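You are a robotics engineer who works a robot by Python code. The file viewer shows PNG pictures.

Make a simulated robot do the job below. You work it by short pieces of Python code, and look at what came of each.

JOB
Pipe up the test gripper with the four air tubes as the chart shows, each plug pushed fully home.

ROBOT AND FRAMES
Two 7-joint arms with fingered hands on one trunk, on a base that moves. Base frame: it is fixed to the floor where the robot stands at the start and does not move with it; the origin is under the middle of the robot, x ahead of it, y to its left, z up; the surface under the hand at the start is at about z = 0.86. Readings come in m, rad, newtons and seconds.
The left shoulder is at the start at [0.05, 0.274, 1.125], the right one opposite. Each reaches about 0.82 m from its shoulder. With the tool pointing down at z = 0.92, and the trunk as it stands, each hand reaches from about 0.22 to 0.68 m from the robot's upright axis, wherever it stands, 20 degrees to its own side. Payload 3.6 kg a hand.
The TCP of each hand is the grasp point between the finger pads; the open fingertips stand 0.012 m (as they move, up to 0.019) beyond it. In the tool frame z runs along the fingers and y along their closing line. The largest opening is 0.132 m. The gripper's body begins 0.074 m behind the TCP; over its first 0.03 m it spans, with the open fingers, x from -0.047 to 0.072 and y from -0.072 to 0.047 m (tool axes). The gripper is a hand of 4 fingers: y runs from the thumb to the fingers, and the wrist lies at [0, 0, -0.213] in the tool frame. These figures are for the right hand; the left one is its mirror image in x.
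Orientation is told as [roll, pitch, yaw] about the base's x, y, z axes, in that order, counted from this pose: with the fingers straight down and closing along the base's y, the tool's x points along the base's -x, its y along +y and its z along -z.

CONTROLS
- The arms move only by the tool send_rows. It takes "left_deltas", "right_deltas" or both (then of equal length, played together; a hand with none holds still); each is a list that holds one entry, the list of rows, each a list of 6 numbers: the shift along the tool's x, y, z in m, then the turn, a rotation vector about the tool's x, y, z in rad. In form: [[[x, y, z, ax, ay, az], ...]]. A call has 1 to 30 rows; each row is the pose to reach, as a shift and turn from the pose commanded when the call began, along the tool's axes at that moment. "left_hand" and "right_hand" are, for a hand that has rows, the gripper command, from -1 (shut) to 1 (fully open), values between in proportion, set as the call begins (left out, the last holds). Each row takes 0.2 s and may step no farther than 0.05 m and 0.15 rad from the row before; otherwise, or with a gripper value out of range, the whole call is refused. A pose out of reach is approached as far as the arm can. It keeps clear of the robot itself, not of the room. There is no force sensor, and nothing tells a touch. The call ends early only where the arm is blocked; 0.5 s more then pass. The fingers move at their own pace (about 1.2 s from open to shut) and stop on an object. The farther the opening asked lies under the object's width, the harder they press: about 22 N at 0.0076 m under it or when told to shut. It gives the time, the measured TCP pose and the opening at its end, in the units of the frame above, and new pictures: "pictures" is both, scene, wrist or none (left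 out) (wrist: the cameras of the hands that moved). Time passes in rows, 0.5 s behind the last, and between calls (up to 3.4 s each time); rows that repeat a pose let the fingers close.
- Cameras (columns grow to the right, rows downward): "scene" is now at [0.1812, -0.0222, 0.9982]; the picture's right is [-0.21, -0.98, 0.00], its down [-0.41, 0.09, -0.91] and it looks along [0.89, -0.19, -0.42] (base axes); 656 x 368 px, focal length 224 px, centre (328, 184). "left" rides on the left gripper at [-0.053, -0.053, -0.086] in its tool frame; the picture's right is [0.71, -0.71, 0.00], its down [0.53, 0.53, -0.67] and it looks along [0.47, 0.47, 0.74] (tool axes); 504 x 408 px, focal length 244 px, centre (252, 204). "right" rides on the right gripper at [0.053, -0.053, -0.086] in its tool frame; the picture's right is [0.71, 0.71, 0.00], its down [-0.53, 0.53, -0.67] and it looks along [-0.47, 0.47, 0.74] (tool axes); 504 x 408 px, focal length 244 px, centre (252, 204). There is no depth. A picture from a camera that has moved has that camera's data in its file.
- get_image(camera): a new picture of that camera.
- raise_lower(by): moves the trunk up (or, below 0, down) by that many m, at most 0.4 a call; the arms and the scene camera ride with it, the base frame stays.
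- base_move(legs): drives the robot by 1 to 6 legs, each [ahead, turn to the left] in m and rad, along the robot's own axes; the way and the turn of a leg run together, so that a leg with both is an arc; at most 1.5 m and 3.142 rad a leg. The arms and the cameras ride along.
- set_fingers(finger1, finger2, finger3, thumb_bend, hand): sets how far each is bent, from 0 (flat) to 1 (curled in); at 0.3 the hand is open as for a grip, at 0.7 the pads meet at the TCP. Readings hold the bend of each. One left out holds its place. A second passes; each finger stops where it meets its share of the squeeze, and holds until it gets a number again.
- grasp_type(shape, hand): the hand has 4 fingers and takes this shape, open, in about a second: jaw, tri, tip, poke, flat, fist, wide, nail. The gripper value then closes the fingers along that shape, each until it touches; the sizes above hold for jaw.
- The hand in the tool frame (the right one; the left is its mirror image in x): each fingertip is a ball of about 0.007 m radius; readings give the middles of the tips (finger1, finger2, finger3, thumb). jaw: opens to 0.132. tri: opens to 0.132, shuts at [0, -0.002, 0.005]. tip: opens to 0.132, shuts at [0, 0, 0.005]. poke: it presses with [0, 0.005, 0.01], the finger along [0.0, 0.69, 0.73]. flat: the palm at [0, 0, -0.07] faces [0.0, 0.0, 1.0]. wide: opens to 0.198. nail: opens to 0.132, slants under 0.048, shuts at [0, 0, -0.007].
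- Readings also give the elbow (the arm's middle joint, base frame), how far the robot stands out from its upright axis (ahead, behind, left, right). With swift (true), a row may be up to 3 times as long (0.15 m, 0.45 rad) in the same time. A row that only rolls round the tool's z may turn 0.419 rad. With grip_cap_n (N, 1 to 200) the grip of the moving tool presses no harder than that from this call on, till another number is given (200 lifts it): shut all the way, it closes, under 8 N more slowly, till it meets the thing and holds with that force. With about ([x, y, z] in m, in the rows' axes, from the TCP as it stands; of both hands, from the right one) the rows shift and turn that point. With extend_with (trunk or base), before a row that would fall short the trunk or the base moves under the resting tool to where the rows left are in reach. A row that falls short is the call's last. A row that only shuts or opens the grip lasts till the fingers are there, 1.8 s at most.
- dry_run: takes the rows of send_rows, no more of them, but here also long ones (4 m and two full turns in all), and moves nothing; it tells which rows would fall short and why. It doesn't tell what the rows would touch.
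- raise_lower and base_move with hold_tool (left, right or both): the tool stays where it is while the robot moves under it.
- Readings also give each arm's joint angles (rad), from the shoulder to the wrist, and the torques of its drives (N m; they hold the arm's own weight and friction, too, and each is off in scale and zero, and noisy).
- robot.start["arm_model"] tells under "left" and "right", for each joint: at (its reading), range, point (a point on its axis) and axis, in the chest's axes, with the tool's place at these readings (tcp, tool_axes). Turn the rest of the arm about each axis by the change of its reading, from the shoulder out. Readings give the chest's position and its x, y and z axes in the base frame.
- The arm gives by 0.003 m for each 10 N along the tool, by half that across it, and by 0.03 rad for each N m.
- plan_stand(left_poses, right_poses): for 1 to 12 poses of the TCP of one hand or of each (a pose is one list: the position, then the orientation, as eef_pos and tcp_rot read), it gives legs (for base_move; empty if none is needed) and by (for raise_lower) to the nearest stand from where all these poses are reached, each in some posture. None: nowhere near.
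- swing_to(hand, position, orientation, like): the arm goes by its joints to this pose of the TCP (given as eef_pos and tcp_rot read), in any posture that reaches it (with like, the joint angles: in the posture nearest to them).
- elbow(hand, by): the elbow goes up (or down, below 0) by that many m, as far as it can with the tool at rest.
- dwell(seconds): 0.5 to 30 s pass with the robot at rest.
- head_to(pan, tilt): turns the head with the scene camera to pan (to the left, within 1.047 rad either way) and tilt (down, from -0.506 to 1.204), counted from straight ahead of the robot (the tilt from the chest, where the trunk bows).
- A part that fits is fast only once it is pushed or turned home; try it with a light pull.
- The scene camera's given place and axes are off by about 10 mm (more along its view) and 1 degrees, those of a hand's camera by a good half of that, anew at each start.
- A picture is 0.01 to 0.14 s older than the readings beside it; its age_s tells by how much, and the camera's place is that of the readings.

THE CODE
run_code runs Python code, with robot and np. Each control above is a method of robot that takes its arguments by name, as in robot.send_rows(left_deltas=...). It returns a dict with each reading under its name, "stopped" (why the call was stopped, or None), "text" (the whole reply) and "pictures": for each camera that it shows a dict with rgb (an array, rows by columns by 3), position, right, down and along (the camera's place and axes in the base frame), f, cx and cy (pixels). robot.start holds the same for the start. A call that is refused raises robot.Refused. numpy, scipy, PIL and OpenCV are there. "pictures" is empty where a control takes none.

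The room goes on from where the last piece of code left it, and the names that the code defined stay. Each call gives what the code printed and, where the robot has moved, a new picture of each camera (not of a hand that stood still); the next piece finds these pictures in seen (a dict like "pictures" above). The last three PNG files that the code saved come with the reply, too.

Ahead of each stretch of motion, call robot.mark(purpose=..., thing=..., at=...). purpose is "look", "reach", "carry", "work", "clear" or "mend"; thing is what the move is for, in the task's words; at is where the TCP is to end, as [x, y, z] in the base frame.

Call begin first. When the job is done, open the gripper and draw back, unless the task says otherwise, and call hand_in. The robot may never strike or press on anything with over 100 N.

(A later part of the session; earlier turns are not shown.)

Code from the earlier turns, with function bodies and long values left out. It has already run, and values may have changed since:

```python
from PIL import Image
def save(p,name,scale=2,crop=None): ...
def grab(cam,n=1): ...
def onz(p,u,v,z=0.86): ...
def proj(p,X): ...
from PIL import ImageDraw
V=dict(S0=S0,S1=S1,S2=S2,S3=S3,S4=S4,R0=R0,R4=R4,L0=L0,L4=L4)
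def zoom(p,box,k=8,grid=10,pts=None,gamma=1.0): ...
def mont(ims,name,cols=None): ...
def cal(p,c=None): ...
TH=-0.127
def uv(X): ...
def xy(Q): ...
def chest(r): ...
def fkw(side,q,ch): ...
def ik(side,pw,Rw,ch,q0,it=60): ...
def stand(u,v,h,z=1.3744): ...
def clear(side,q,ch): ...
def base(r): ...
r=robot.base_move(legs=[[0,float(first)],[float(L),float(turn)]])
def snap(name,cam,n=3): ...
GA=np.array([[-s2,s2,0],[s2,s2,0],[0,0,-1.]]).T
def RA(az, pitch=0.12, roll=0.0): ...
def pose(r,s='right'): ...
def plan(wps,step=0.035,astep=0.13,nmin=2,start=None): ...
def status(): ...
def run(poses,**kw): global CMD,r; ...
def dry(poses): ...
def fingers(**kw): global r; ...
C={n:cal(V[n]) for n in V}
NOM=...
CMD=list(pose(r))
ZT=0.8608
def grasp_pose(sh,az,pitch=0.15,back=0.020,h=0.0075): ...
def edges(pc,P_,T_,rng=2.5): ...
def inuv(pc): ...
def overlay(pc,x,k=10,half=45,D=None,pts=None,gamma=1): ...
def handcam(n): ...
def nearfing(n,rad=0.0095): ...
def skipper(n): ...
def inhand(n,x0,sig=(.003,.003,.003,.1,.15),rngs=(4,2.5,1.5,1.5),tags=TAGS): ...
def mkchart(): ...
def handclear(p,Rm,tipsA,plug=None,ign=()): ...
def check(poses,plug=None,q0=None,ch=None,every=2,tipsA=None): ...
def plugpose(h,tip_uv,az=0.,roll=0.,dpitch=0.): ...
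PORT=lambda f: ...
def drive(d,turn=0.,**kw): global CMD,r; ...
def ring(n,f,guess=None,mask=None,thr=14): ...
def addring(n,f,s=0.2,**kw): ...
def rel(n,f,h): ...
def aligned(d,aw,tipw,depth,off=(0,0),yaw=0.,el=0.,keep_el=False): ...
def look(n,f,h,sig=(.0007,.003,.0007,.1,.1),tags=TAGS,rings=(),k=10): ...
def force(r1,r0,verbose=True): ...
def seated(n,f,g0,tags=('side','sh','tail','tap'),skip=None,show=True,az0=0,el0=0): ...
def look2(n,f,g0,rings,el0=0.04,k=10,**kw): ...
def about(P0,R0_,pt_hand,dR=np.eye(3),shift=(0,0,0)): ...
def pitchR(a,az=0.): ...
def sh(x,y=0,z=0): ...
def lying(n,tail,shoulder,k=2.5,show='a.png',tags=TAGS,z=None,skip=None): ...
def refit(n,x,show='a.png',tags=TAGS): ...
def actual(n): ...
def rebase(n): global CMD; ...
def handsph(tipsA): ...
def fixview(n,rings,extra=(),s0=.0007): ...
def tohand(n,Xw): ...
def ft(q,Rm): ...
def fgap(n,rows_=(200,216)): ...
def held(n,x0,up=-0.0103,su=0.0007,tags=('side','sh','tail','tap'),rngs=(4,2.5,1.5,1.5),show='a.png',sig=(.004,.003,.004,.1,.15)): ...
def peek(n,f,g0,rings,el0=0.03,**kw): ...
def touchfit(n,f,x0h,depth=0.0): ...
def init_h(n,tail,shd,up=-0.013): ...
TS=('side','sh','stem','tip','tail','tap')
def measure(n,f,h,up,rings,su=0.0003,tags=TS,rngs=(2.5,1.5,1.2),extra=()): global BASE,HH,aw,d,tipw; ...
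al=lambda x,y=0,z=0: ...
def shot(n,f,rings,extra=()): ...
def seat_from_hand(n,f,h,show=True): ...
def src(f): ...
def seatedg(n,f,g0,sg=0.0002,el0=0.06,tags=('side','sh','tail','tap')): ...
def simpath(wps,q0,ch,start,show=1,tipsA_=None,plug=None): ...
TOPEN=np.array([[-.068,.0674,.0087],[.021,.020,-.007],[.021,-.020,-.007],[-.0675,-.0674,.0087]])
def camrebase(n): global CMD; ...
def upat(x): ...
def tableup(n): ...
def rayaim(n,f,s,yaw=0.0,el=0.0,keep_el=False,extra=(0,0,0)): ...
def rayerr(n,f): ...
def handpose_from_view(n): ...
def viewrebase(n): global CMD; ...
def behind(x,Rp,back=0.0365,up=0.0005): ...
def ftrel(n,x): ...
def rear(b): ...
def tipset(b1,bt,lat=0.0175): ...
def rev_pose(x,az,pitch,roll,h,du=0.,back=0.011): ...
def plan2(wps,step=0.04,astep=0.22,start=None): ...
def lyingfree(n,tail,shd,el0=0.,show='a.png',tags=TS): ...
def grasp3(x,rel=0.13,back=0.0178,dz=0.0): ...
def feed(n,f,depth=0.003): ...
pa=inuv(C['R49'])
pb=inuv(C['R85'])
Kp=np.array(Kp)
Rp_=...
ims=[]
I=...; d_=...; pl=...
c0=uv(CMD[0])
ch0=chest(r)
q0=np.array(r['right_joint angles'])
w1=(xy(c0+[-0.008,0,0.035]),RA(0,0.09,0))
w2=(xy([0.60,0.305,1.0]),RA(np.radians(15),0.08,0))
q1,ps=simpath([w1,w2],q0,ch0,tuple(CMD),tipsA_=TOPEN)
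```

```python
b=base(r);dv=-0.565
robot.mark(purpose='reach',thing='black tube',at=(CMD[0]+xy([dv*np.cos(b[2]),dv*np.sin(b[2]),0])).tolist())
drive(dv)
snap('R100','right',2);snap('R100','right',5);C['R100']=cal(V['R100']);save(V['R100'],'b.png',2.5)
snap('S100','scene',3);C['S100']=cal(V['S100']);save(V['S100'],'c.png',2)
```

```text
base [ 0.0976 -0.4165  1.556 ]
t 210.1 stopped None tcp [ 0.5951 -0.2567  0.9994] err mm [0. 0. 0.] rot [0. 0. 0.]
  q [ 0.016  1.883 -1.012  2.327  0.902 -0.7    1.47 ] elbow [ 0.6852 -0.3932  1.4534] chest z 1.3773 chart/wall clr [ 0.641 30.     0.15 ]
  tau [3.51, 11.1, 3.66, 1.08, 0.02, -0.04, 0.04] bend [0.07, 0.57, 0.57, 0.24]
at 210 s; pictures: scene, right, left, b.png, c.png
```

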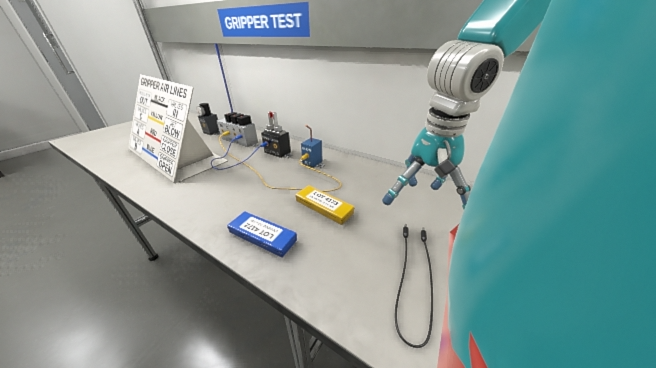

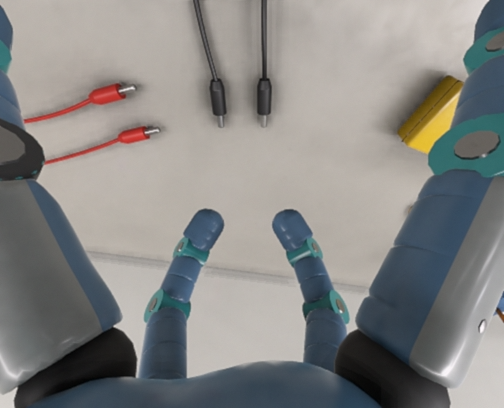

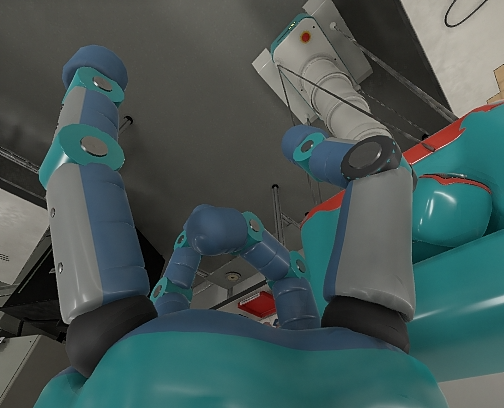

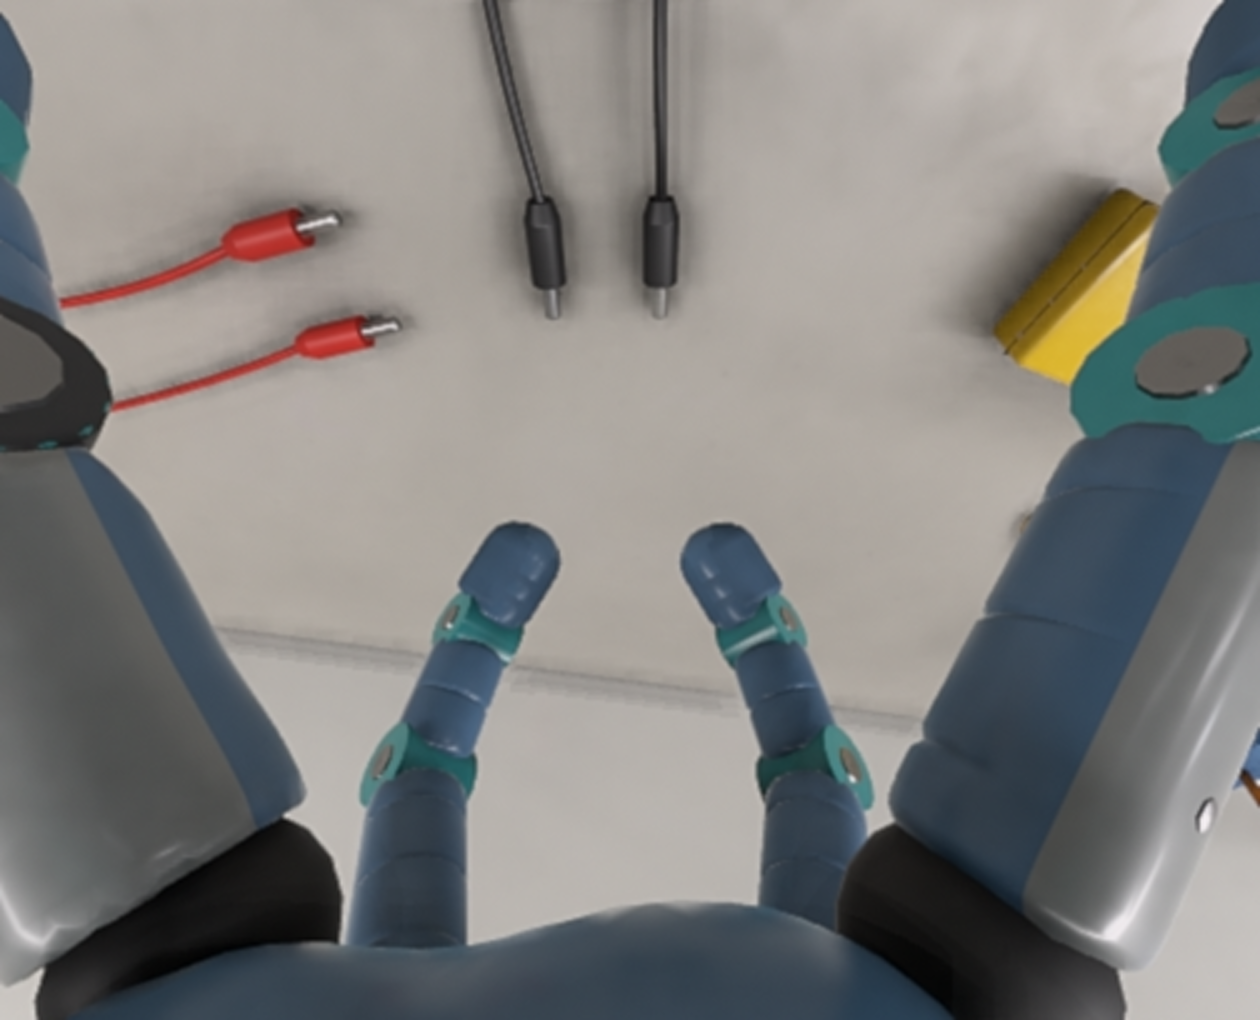

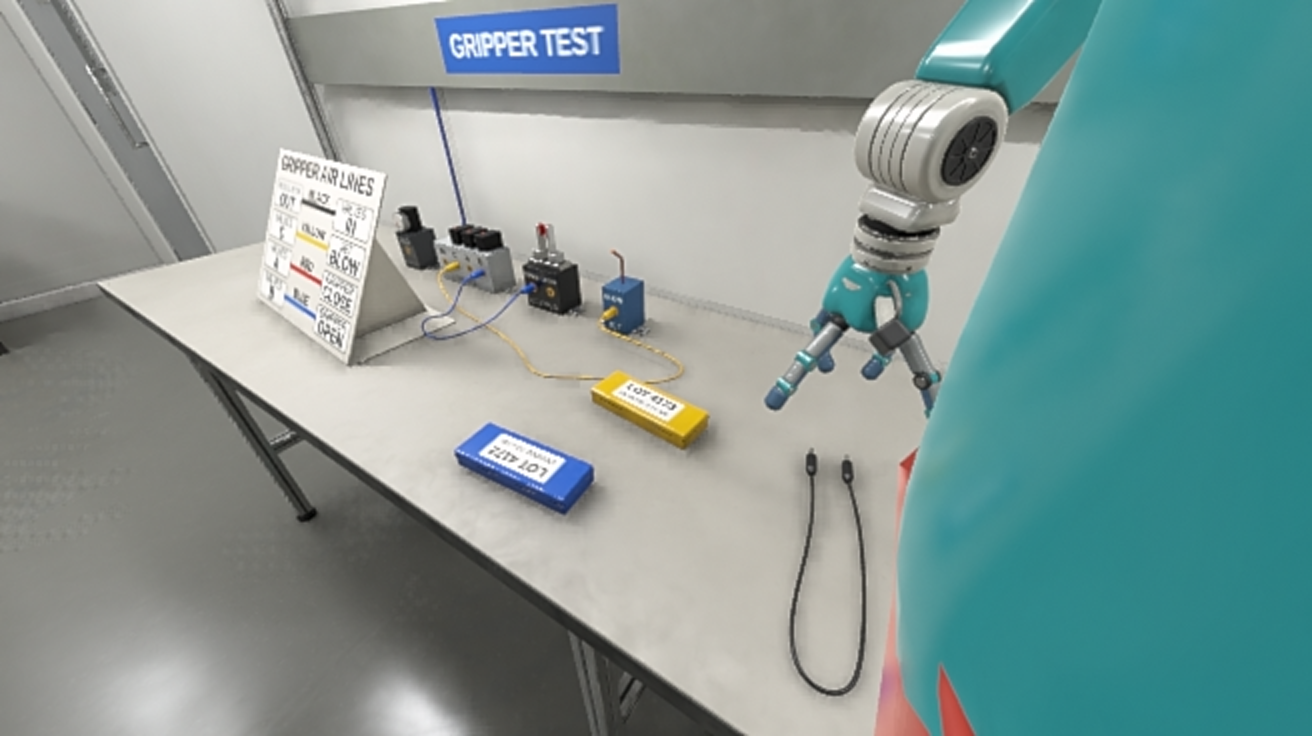

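```python
xk1=lying('R100',(661,203),(660,283),show='b.png')
xk2=lying('R100',(540,205),(549,284),show=None)
xr2=lying('R100',(226,246),(303,227),show=None)
xr1=lying('R100',(298,346),(367,331),show=None)
pc=inuv(C['R100']);print('ybox',onz(pc,995/2.5,330/2.5,ZT),onz(pc,1118/2.5,188/2.5,ZT))
g=grasp_pose(xk1[:2],xk1[3],0.11,0.0178,0.0088)
hov=(g[0]+[0,0,0.025],g[1])
ps=plan([hov],step=0.035);check(ps,every=1)
robot.mark(purpose='reach',thing='black tube plug',at=g[0].tolist())
run(ps)
snap('R101','right',2);snap('R101','right',5);C['R101']=cal(V['R101'])
x1=refit('R101',xk1)
```

```text
plug shoulder [ 0.6117 -0.2405  0.867 ] az 15.5 el 1.2 rms 0.22 picked len 27.3
plug shoulder [ 0.6221 -0.2789  0.867 ] az 15.5 el 0.2 rms 0.32 picked len 27.0
plug shoulder [ 0.6236 -0.3627  0.8671] az 118.5 el -0.2 rms 0.39 picked len 29.9
plug shoulder [ 0.6585 -0.3437  0.8671] az 118.2 el -0.9 rms 0.43 picked len 29.9
ybox [ 0.6009 -0.1069  0.8608] [ 0.5461 -0.1019  0.8608]
0  [ 0.01  1.77 -1.02  2.27  0.84 -0.75  1.48] [ 0.69 -0.39  1.42] arm 639(29) [(102.8, 'table', 'f2'), (284.6, 'wall', 'k2')]
1  [ 0.01  1.67 -1.03  2.21  0.78 -0.79  1.49] [ 0.69 -0.39  1.39] arm 638(29) [(77.7, 'table', 'f2'), (288.2, 'wall', 'k2')]
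2  [ 0.01  1.58 -1.04  2.15  0.72 -0.82  1.49] [ 0.69 -0.39  1.36] arm 638(29) [(52.5, 'table', 'f2'), (291.8, 'wall', 'k2')]
3  [ 0.01  1.5  -1.06  2.08  0.68 -0.84  1.48] [ 0.69 -0.39  1.33] arm 638(29) [(27.3, 'table', 'f1'), (295.4, 'wall', 'k2')]
t 211.4 stopped None tcp [ 0.5819 -0.2507  0.8975] err mm [ 0.6 -1.8 -0.6] rot [ 0.0021 -0.0004 -0.0014]
  q [-0.002  1.499 -1.049  2.087  0.667 -0.836  1.489] elbow [ 0.6911 -0.3942  1.3325] chest z 1.378 chart/wall clr [ 0.641 29.     0.145]
  tau [3.22, 11.34, 3.81, 2.3, -0.06, -0.1, 0.09] bend [0.07, 0.57, 0.57, 0.24]
plug shoulder [ 0.6123 -0.2413  0.8665] az 15.3 el 0.0 rms 0.22 moved mm [ 0.7 -0.8 -0.5]
at 211 s; pictures: scene, right, b.png, a.png
```

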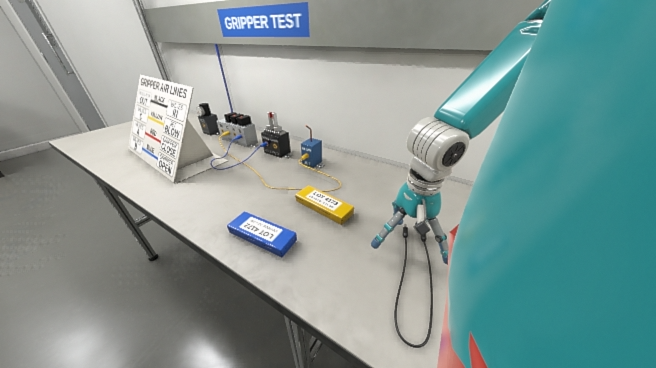

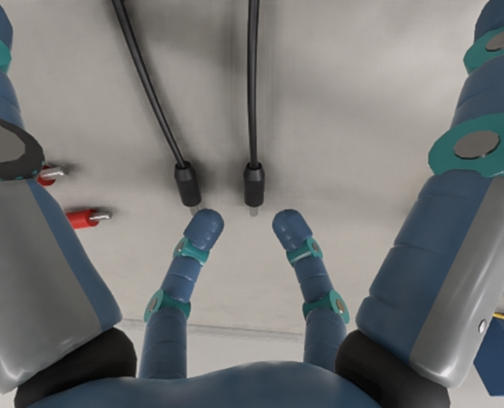

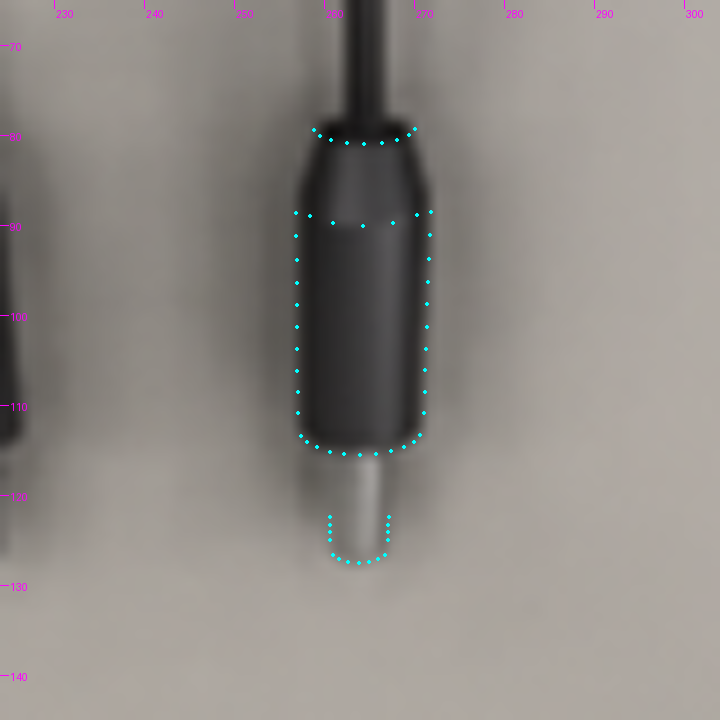

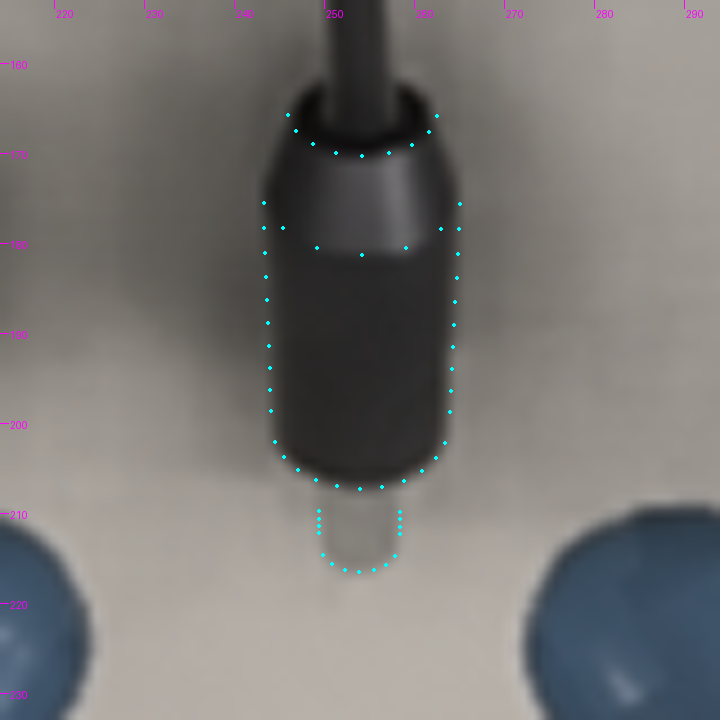

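```python
def tipz():
    p,Rm=pose(r);return (uv(p+np.array(r['right_fingertips'])@Rm.T)[:,2]-ZT)
def film(n,box=(205,165,295,265),k=5,m=3,name='a.png'):
    ims=[]
    for i in range(m):
        snap(n,'right',1);ims.append(zoom(V[n],box,k,gamma=.6));grab('right',2)
    mont(ims,name,m);snap(n,'right',4);C[n]=cal(V[n])
camrebase('R101');p,Rm=pose(r);CMD[0][2]=(CMD[0][2]+p[2])/2
g=grasp_pose(x1[:2],x1[3],0.11,0.0178,0.0078);print(np.round(uv(g[0]-CMD[0])*1e3,1))
run(plan([g],step=0.012));FREE=r
fingers(finger2=0.635,finger3=0.635);print('tip heights',np.round(tipz()*1e3,1))
film('R102');x2=refit('R102',x1,show='b.png')
Xh,_=tohand('R102',xy(x2[:3]));print('shoulder in hand',np.round(Xh*1e3,1))
p,Rm=pose(r);print('z',p[2]-ZT,(V['R102']['position']-Rm@NOM['position'])[2]-ZT)
```

```text
reading vs camera mm [-1.3  1.8  0.8] cmd vs camera [-1.9  3.5  1.4]
[ -1.3   2.9 -25. ]
t 212.5 stopped None tcp [ 0.5804 -0.2491  0.8716] err mm [-1.5  0.5 -0.5] rot [ 0.0021 -0.0004  0.0028]
  q [ 0.003  1.419 -1.061  2.005  0.644 -0.834  1.47 ] elbow [ 0.6839 -0.3911  1.3073] chest z 1.378 chart/wall clr [ 0.64 29.    0.15]
  tau [3.91, 10.75, 3.58, 1.58, 0.04, 0.07, 0.04] bend [0.07, 0.57, 0.57, 0.24]
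None [0.07, 0.63, 0.63, 0.24] tips(n,l,up) mm [[-68.0, 67.4, 8.7], [12.2, 12.9, -5.9], [12.5, -13.8, -6.0], [-67.5, -67.4, 8.7]]
tip heights [12.2  6.4  6.3 11.9]
plug shoulder [ 0.6121 -0.2394  0.8665] az 15.1 el -0.4 rms 0.28 moved mm [-0.2  1.9  0. ]
shoulder in hand [30.6 -0.2 -8.9]
z 0.01090000000000002 0.011176212666717977
at 214 s; pictures: scene, right, a.png, b.png
```

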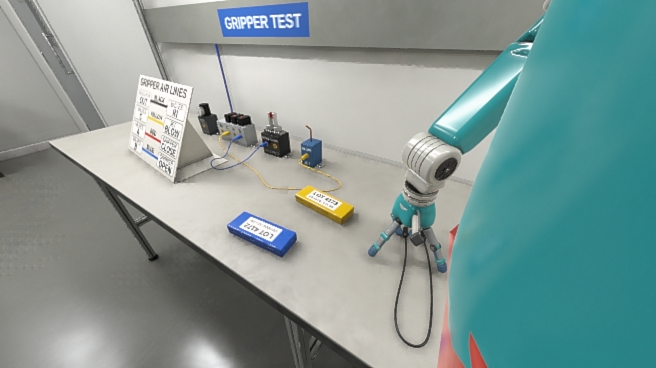

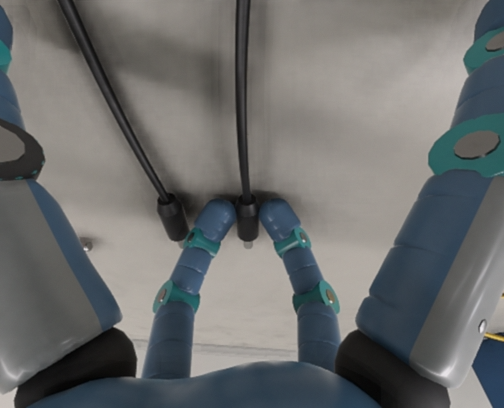

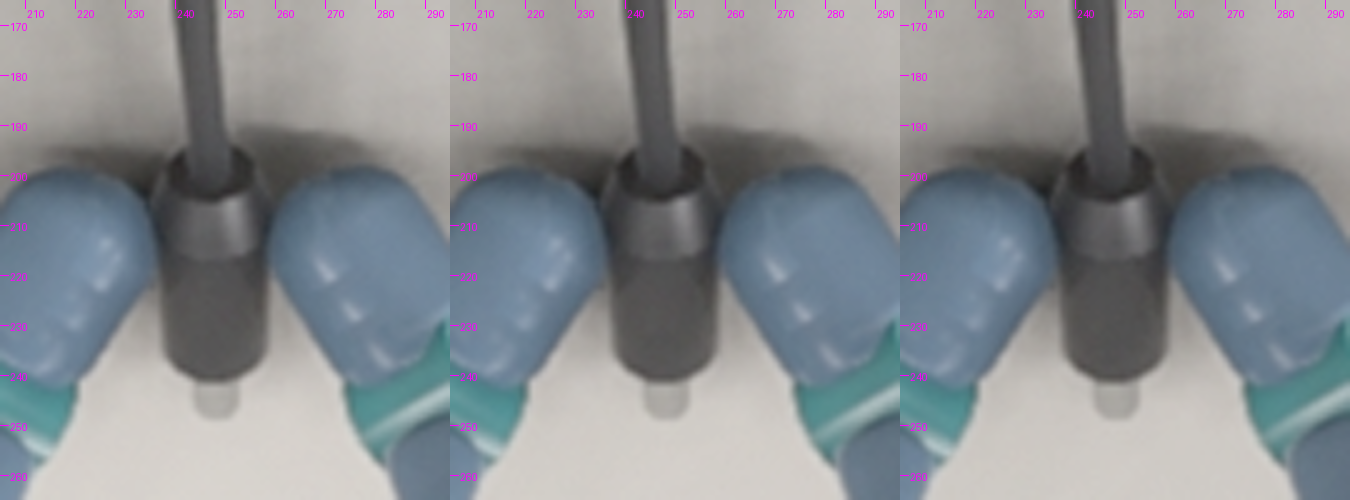

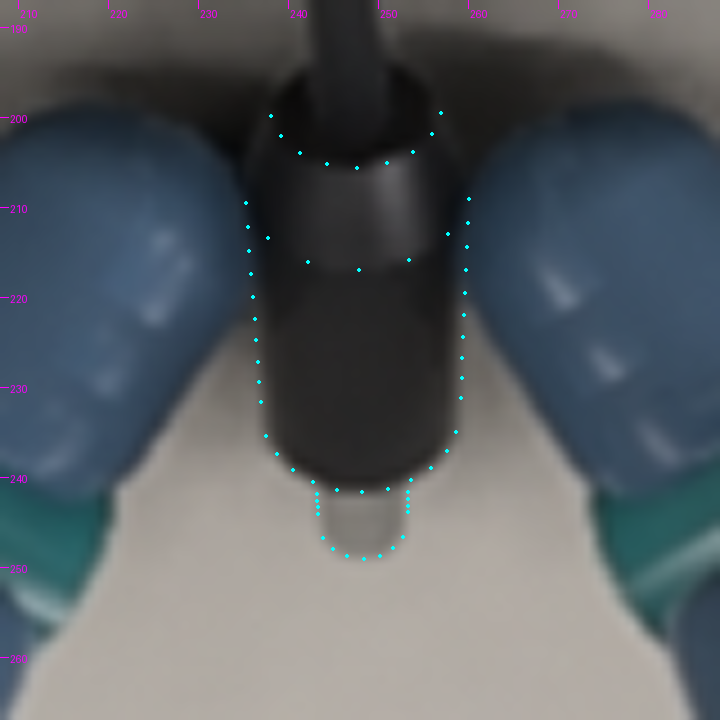

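```python
fingers(finger2=0.67,finger3=0.67);print('tip heights',np.round(tipz()*1e3,1));status()
film('R103');ut=tableup('R103');print('table-based up',ut)
ht=held('R103',init_h('R103',(247,200),(248,236),up=ut),up=ut,su=0.0002,tags=TS,show='b.png')
```

```text
None [0.07, 0.64, 0.64, 0.24] tips(n,l,up) mm [[-68.0, 67.4, 8.7], [10.3, 10.5, -7.5], [10.9, -10.0, -7.3], [-67.5, -67.4, 8.7]]
tip heights [14.7  7.2  7.4 14.4]
t 214.5 stopped None tcp [ 0.5807 -0.2482  0.8743] err mm [-1.2  1.3  2.2] rot [ 0.0025 -0.0018  0.0009]
  q [ 0.003  1.422 -1.059  2.011  0.642 -0.838  1.471] elbow [ 0.6867 -0.393   1.3088] chest z 1.378 chart/wall clr [ 0.64 29.    0.15]
  tau [3.18, 9.72, 3.23, 2.13, 0.16, 0.22, 0.06] bend [0.07, 0.64, 0.64, 0.24]
table-based up -0.008535121981887257
R103 shoulder mm [ 27.4  -0.2 -11.5] yaw,el deg [ -0.7 -10.2] tip [ 40.2  -0.3 -13.8] sd [0.3 0.2 0.3 1.  0.4] rms 0.66 tips [[10.3, 10.5, -7.5], [10.9, -10.0, -7.3]]
at 215 s; pictures: scene, a.png, b.png
```

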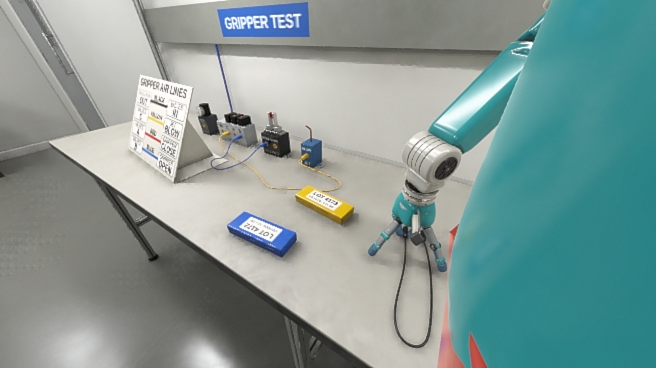

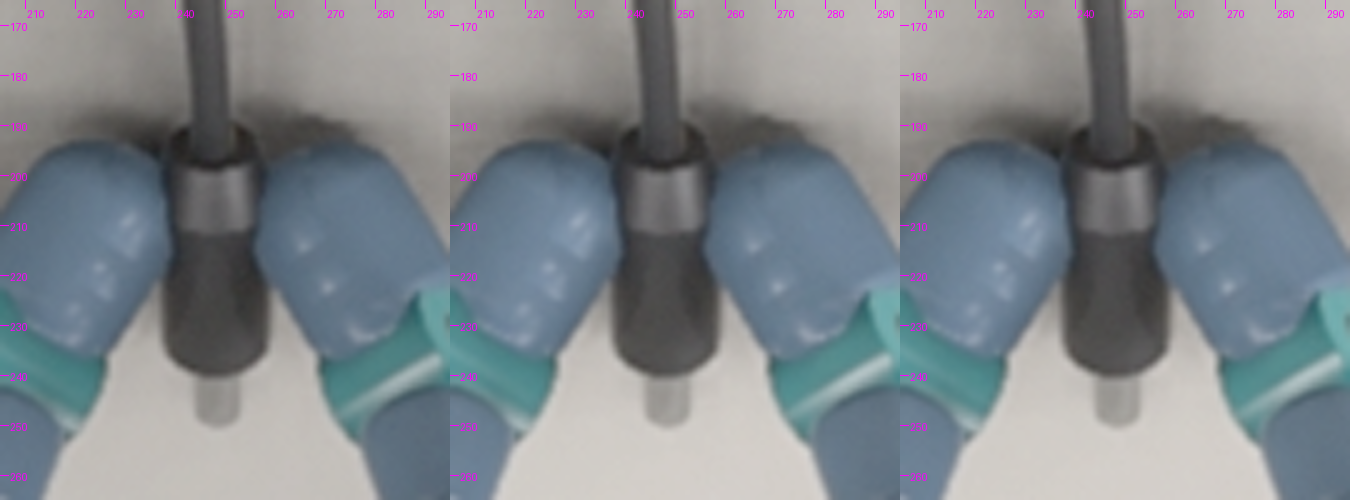

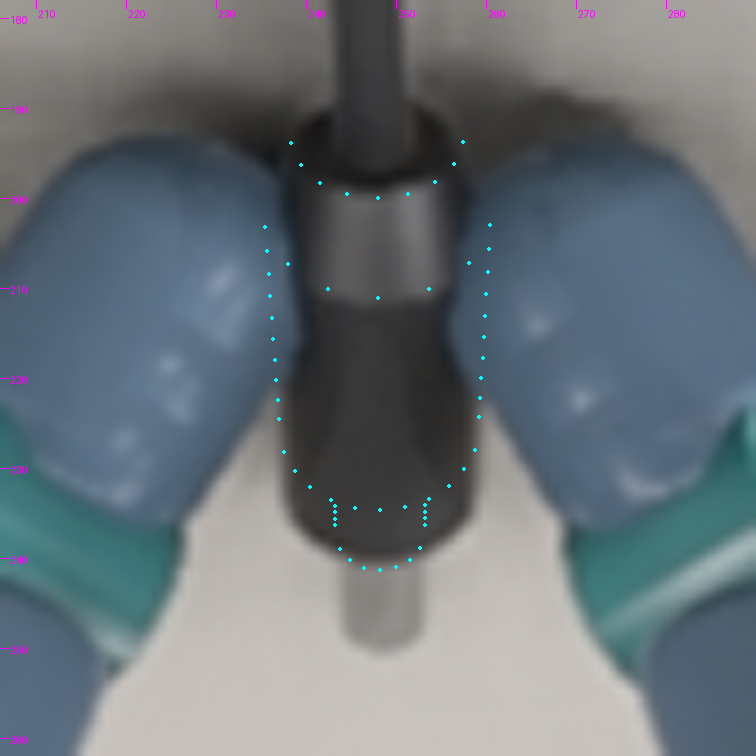

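```python
ht=held('R103',init_h('R103',(247.8,199),(248.3,240.2),up=ut),up=ut,su=0.0002,tags=TS,show='b.png',rngs=(2,1.5,1.2))
h=ht.copy()
ch0=chest(r);q0=np.array(r['right_joint angles']);tA=np.array(r['right_fingertips'])@GA;c0=uv(CMD[0]);b=base(r)
w0=(xy(c0+[0.001,0,0.02]),CMD[1])
w1=(xy([0.64,c0[1]+0.01,1.0]),RA(np.radians(10),0.06))
w2=(xy([0.735,b[1]+0.205,1.14]),RA(np.radians(0),0.0))
q1,ps=simpath([w0,w1,w2],q0,ch0,tuple(CMD),plug=h);check(ps,plug=h);dry(ps)
for dv in np.arange(0.5,0.83,0.04):
    ch=stand(b[0]+dv*np.cos(b[2]),b[1]+dv*np.sin(b[2]),TH+b[2],1.378)
    o=fkw('right',q1,ch);print(round(dv,2),np.round(uv(o[0]),3),np.round(clear('right',q1,ch),3),handclear(o[0],o[1],tA,h)[:2])
for rl in (0,-0.1):
    pre=plugpose(h,PORT('IN')+[-0.010,0,0.008],0,rl);q2,ok=ik('right',*pre,ch,[.31,1.66,-1.42,1.88,.96,-.57,1.6]);print(uv(pre[0]),handclear(*pre,tA,h),np.round(clear('right',q2,ch),3),np.round(q2,2))
```

```text
R103 shoulder mm [30.  -0.1 -8.7] yaw,el deg [-0.1 -0.4] tip [43.  -0.1 -8.8] sd [0.2 0.1 0.2 0.5 0.3] rms 0.19 tips [[10.3, 10.5, -7.5], [10.9, -10.0, -7.3]]
ok True n 11 q [ 0.22  2.21 -1.04  1.88  2.17 -0.77  0.46] elbow [ 0.64 -0.41  1.55] arm 617 lim 0.35 (113.0, 'rail', 'palm')
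0  [ 0.    1.47 -1.05  2.05  0.67 -0.84  1.47] [ 0.69 -0.39  1.32] arm 639(29) [(16.4, 'table', 'f1'), (299.9, 'wall', 'plug')]
2  [ 0.02  1.68 -1.02  2.15  0.87 -0.75  1.43] [ 0.69 -0.39  1.39] arm 631(29) [(72.8, 'table', 'f1'), (277.5, 'wall', 'plug')]
4  [ 0.04  1.89 -1.01  2.15  1.19 -0.62  1.23] [ 0.68 -0.39  1.46] arm 623(29) [(126.0, 'table', 'f1'), (230.7, 'rail', 'palm')]
6  [ 0.08  2.07 -1.    2.1   1.61 -0.57  0.92] [ 0.67 -0.39  1.51] arm 618(30) [(178.1, 'table', 'f1'), (182.6, 'rail', 'palm')]
8  [ 0.15  2.18 -1.03  1.99  2.   -0.65  0.6 ] [ 0.65 -0.4   1.54] arm 617(30) [(141.5, 'rail', 'palm'), (171.2, 'wall', 'palm')]
10  [ 0.22  2.21 -1.04  1.88  2.17 -0.77  0.46] [ 0.64 -0.41  1.55] arm 619(30) [(113.0, 'rail', 'palm'), (143.0, 'wall', 'palm')]
every row is in reach
right fingertips at the last pose, as now bent (base frame): [[0.642, -0.225, 1.15], [0.712, -0.291, 1.134], [0.71, -0.312, 1.134], [0.625, -0.358, 1.15]]
0.5 [0.744 0.288 1.14 ] [ 0.174 31.     0.104] [(104.3, 'rail', 'palm'), (105.3, 'jaws', 'f1')]
0.54 [0.744 0.328 1.14 ] [ 0.148 31.     0.104] [(95.2, 'chart', 'f0'), (103.6, 'rail', 'palm')]
0.58 [0.745 0.368 1.14 ] [ 0.129 31.     0.103] [(89.8, 'chart', 'f0'), (102.9, 'rail', 'palm')]
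0.62 [0.746 0.408 1.14 ] [ 0.119 31.     0.102] [(86.7, 'chart', 'f0'), (102.3, 'rail', 'palm')]
0.66 [0.746 0.448 1.14 ] [ 0.116 31.     0.102] [(83.7, 'chart', 'f0'), (101.6, 'rail', 'palm')]
0.7 [0.747 0.488 1.14 ] [ 0.115 31.     0.101] [(80.6, 'chart', 'f0'), (100.9, 'rail', 'palm')]
0.74 [0.748 0.528 1.14 ] [ 0.113 31.     0.1  ] [(77.6, 'chart', 'f0'), (100.2, 'rail', 'palm')]
0.78 [0.748 0.568 1.14 ] [ 0.111 31.     0.1  ] [(74.6, 'chart', 'f0'), (99.6, 'rail', 'palm')]
0.82 [0.749 0.608 1.14 ] [ 0.109 31.     0.099] [(71.6, 'chart', 'f0'), (98.9, 'rail', 'palm')]
[0.6884 0.5995 0.9209] [(10.8, 'valves', 'plug'), (21.0, 'chart', 'f3'), (33.0, 'sol', 'k2')] [ 0.043 31.     0.126] [ 0.42  1.66 -1.47  1.79  1.37 -0.51  1.14]
[0.6884 0.6003 0.9209] [(10.8, 'valves', 'plug'), (23.5, 'chart', 'f3'), (33.3, 'sol', 'k2')] [ 0.042 31.     0.127] [ 0.47  1.62 -1.47  1.74  1.47 -0.65  1.06]
at 215 s; pictures: scene, b.png
```

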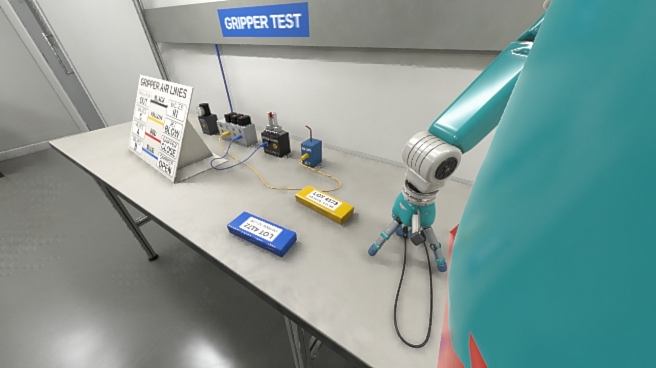

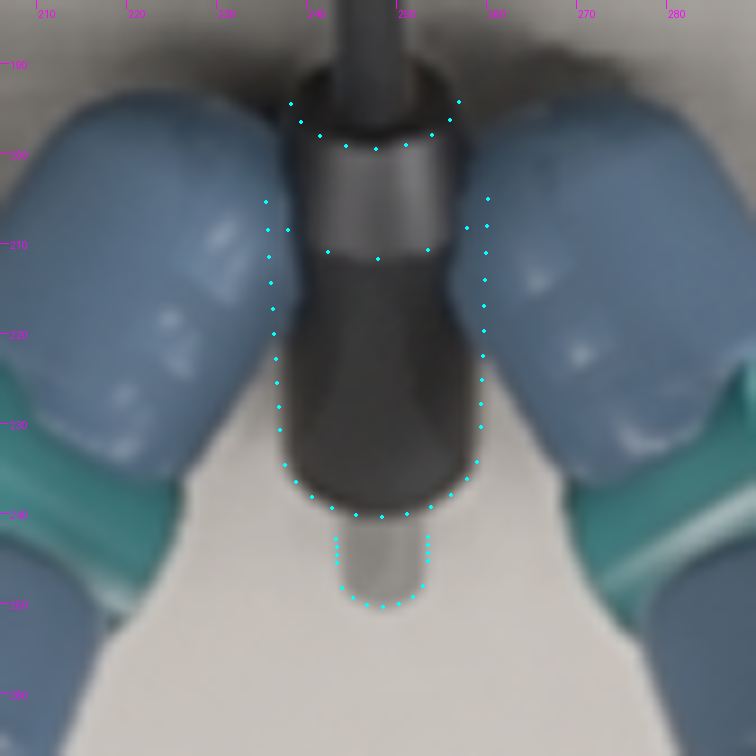

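```python
w1=(xy([0.645,c0[1]+0.01,1.0]),RA(np.radians(10),0.16))
w2=(xy([0.74,b[1]+0.215,1.14]),RA(np.radians(0),0.22))
q1,ps=simpath([w0,w1,w2],q0,ch0,tuple(CMD),plug=h)
ps=[(CMD[0]+[0,0,0.005],CMD[1])]+ps;dry(ps)
robot.mark(purpose='carry',thing='black tube plug to VALVES IN',at=pre[0].tolist())
run(ps)
print(np.round(np.array(r['right_fingertips'])[1:3]@GA*1e3,1).tolist())
snap('R104','right',2);snap('R104','right',4);C['R104']=cal(V['R104'])
h2=held('R104',h,up=ut,su=0.0003,tags=TS,show='a.png',rngs=(3,2,1.5,1.2))
snap('S104','scene',3);C['S104']=cal(V['S104']);save(V['S104'],'c.png',2)
```

```text
ok True n 11 q [ 0.14  2.23 -0.92  2.01  1.74 -0.73  0.9 ] elbow [ 0.64 -0.4   1.55] arm 606 lim 0.32 (128.0, 'rail', 'palm')
every row is in reach
right fingertips at the last pose, as now bent (base frame): [[0.648, -0.215, 1.135], [0.72, -0.282, 1.137], [0.717, -0.303, 1.137], [0.631, -0.349, 1.135]]
t 217.3 stopped None tcp [ 0.7389 -0.1986  1.1421] err mm [-1.1  2.8  2.1] rot [-0.0006 -0.0009 -0.0024]
  q [ 0.147  2.231 -0.911  2.009  1.749 -0.737  0.902] elbow [ 0.6385 -0.3979  1.5517] chest z 1.3779 chart/wall clr [ 0.604 30.     0.131]
  tau [3.56, 12.49, 4.32, -2.11, -0.17, -0.02, 0.11] bend [0.07, 0.64, 0.65, 0.24]
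[[10.3, 10.5, -7.5], [10.3, -9.7, -6.4]]
R104 shoulder mm [28.8 -0.2 -8.8] yaw,el deg [-0.3 -0.5] tip [41.8 -0.3 -8.9] sd [0.3 0.1 0.3 0.5 0.3] rms 0.17 tips [[10.3, 10.5, -7.5], [10.3, -9.7, -6.4]]
at 218 s; pictures: scene, right, a.png, c.png
```

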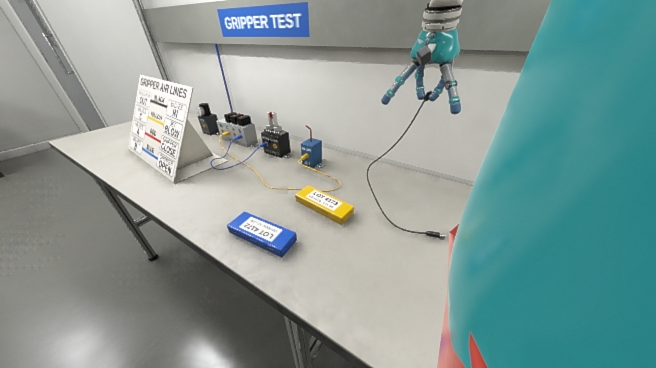

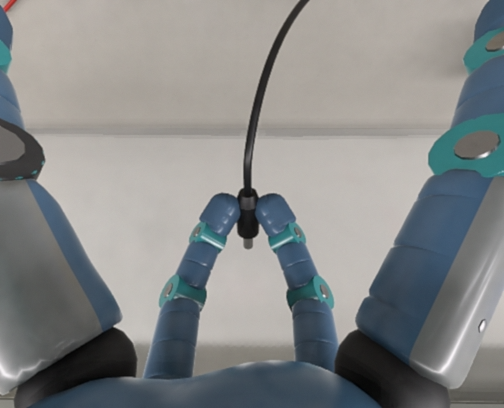

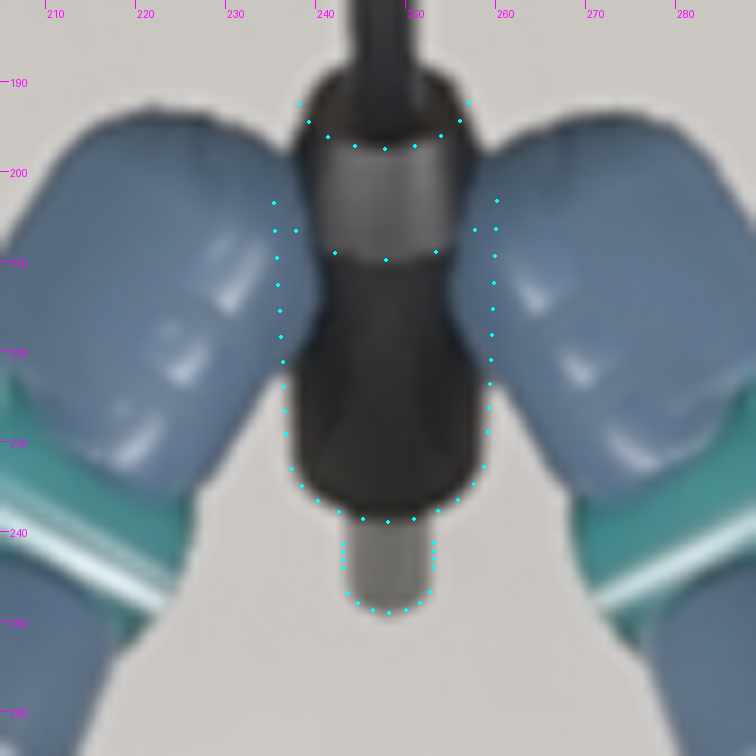

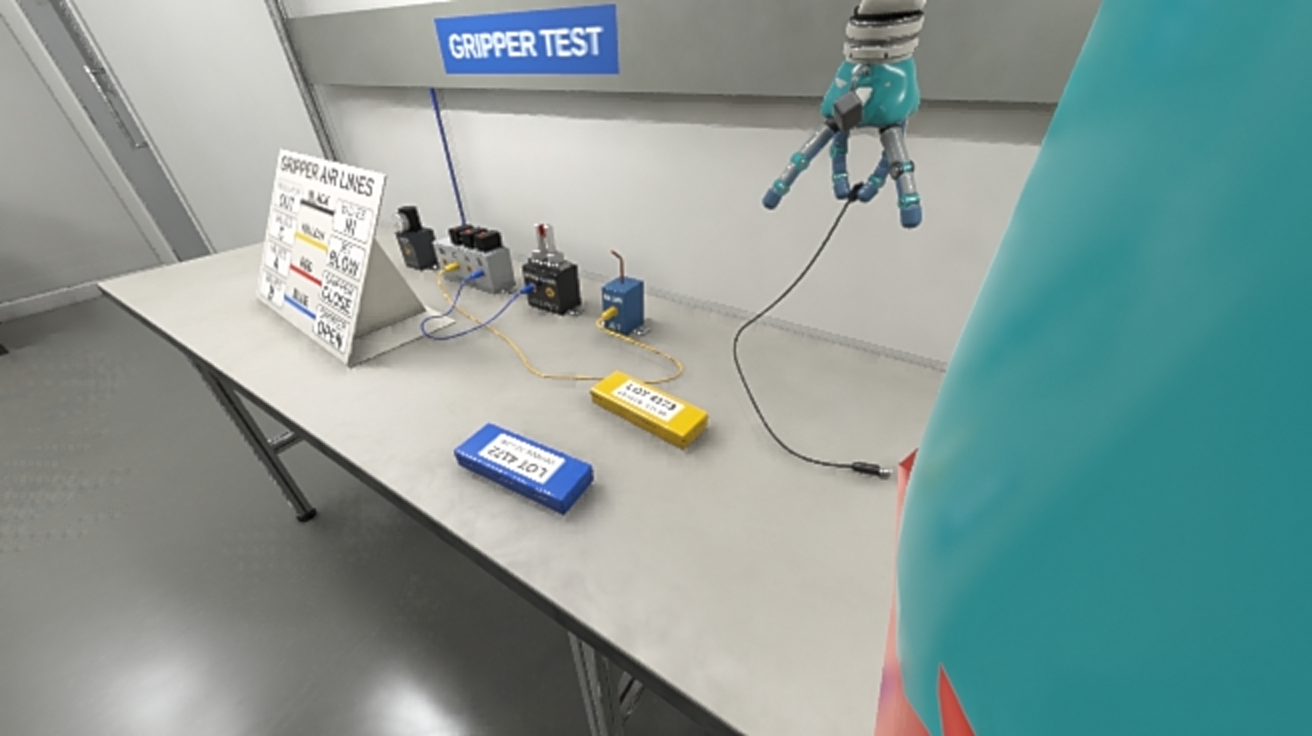

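```python
h=h2
drive(0.76)
print(np.round(np.array(r['right_fingertips'])[1:3]@GA*1e3,1).tolist())
snap('R105','right',3);snap('R105','right',4);C['R105']=cal(V['R105']);save(V['R105'],'b.png',2)
h2=held('R105',h,up=ut,su=0.0003,tags=TS,show='a.png',rngs=(4,2,1.5,1.2))
snap('S105','scene',3);C['S105']=cal(V['S105']);save(V['S105'],'c.png',2)
```

```text
base [0.1155 0.3365 1.543 ]
t 222.7 stopped None tcp [0.7596 0.543  1.14  ] err mm [0. 0. 0.] rot [0. 0. 0.]
  q [ 0.147  2.231 -0.909  2.011  1.747 -0.737  0.904] elbow [0.6609 0.3456 1.5555] chest z 1.3767 chart/wall clr [ 0.093 31.     0.112]
  tau [4.19, 12.15, 4.29, -2.15, -0.05, -0.1, 0.05] bend [0.07, 0.65, 0.65, 0.24]
[[10.0, 8.8, -6.5], [10.3, -9.7, -6.4]]
R105 shoulder mm [28.5  0.  -8.7] yaw,el deg [ 0.6 -0.4] tip [41.5  0.2 -8.8] sd [0.3 0.1 0.3 0.5 0.3] rms 0.18 tips [[10.0, 8.8, -6.5], [10.3, -9.7, -6.4]]
at 223 s; pictures: scene, right, left, b.png, a.png, c.png
```

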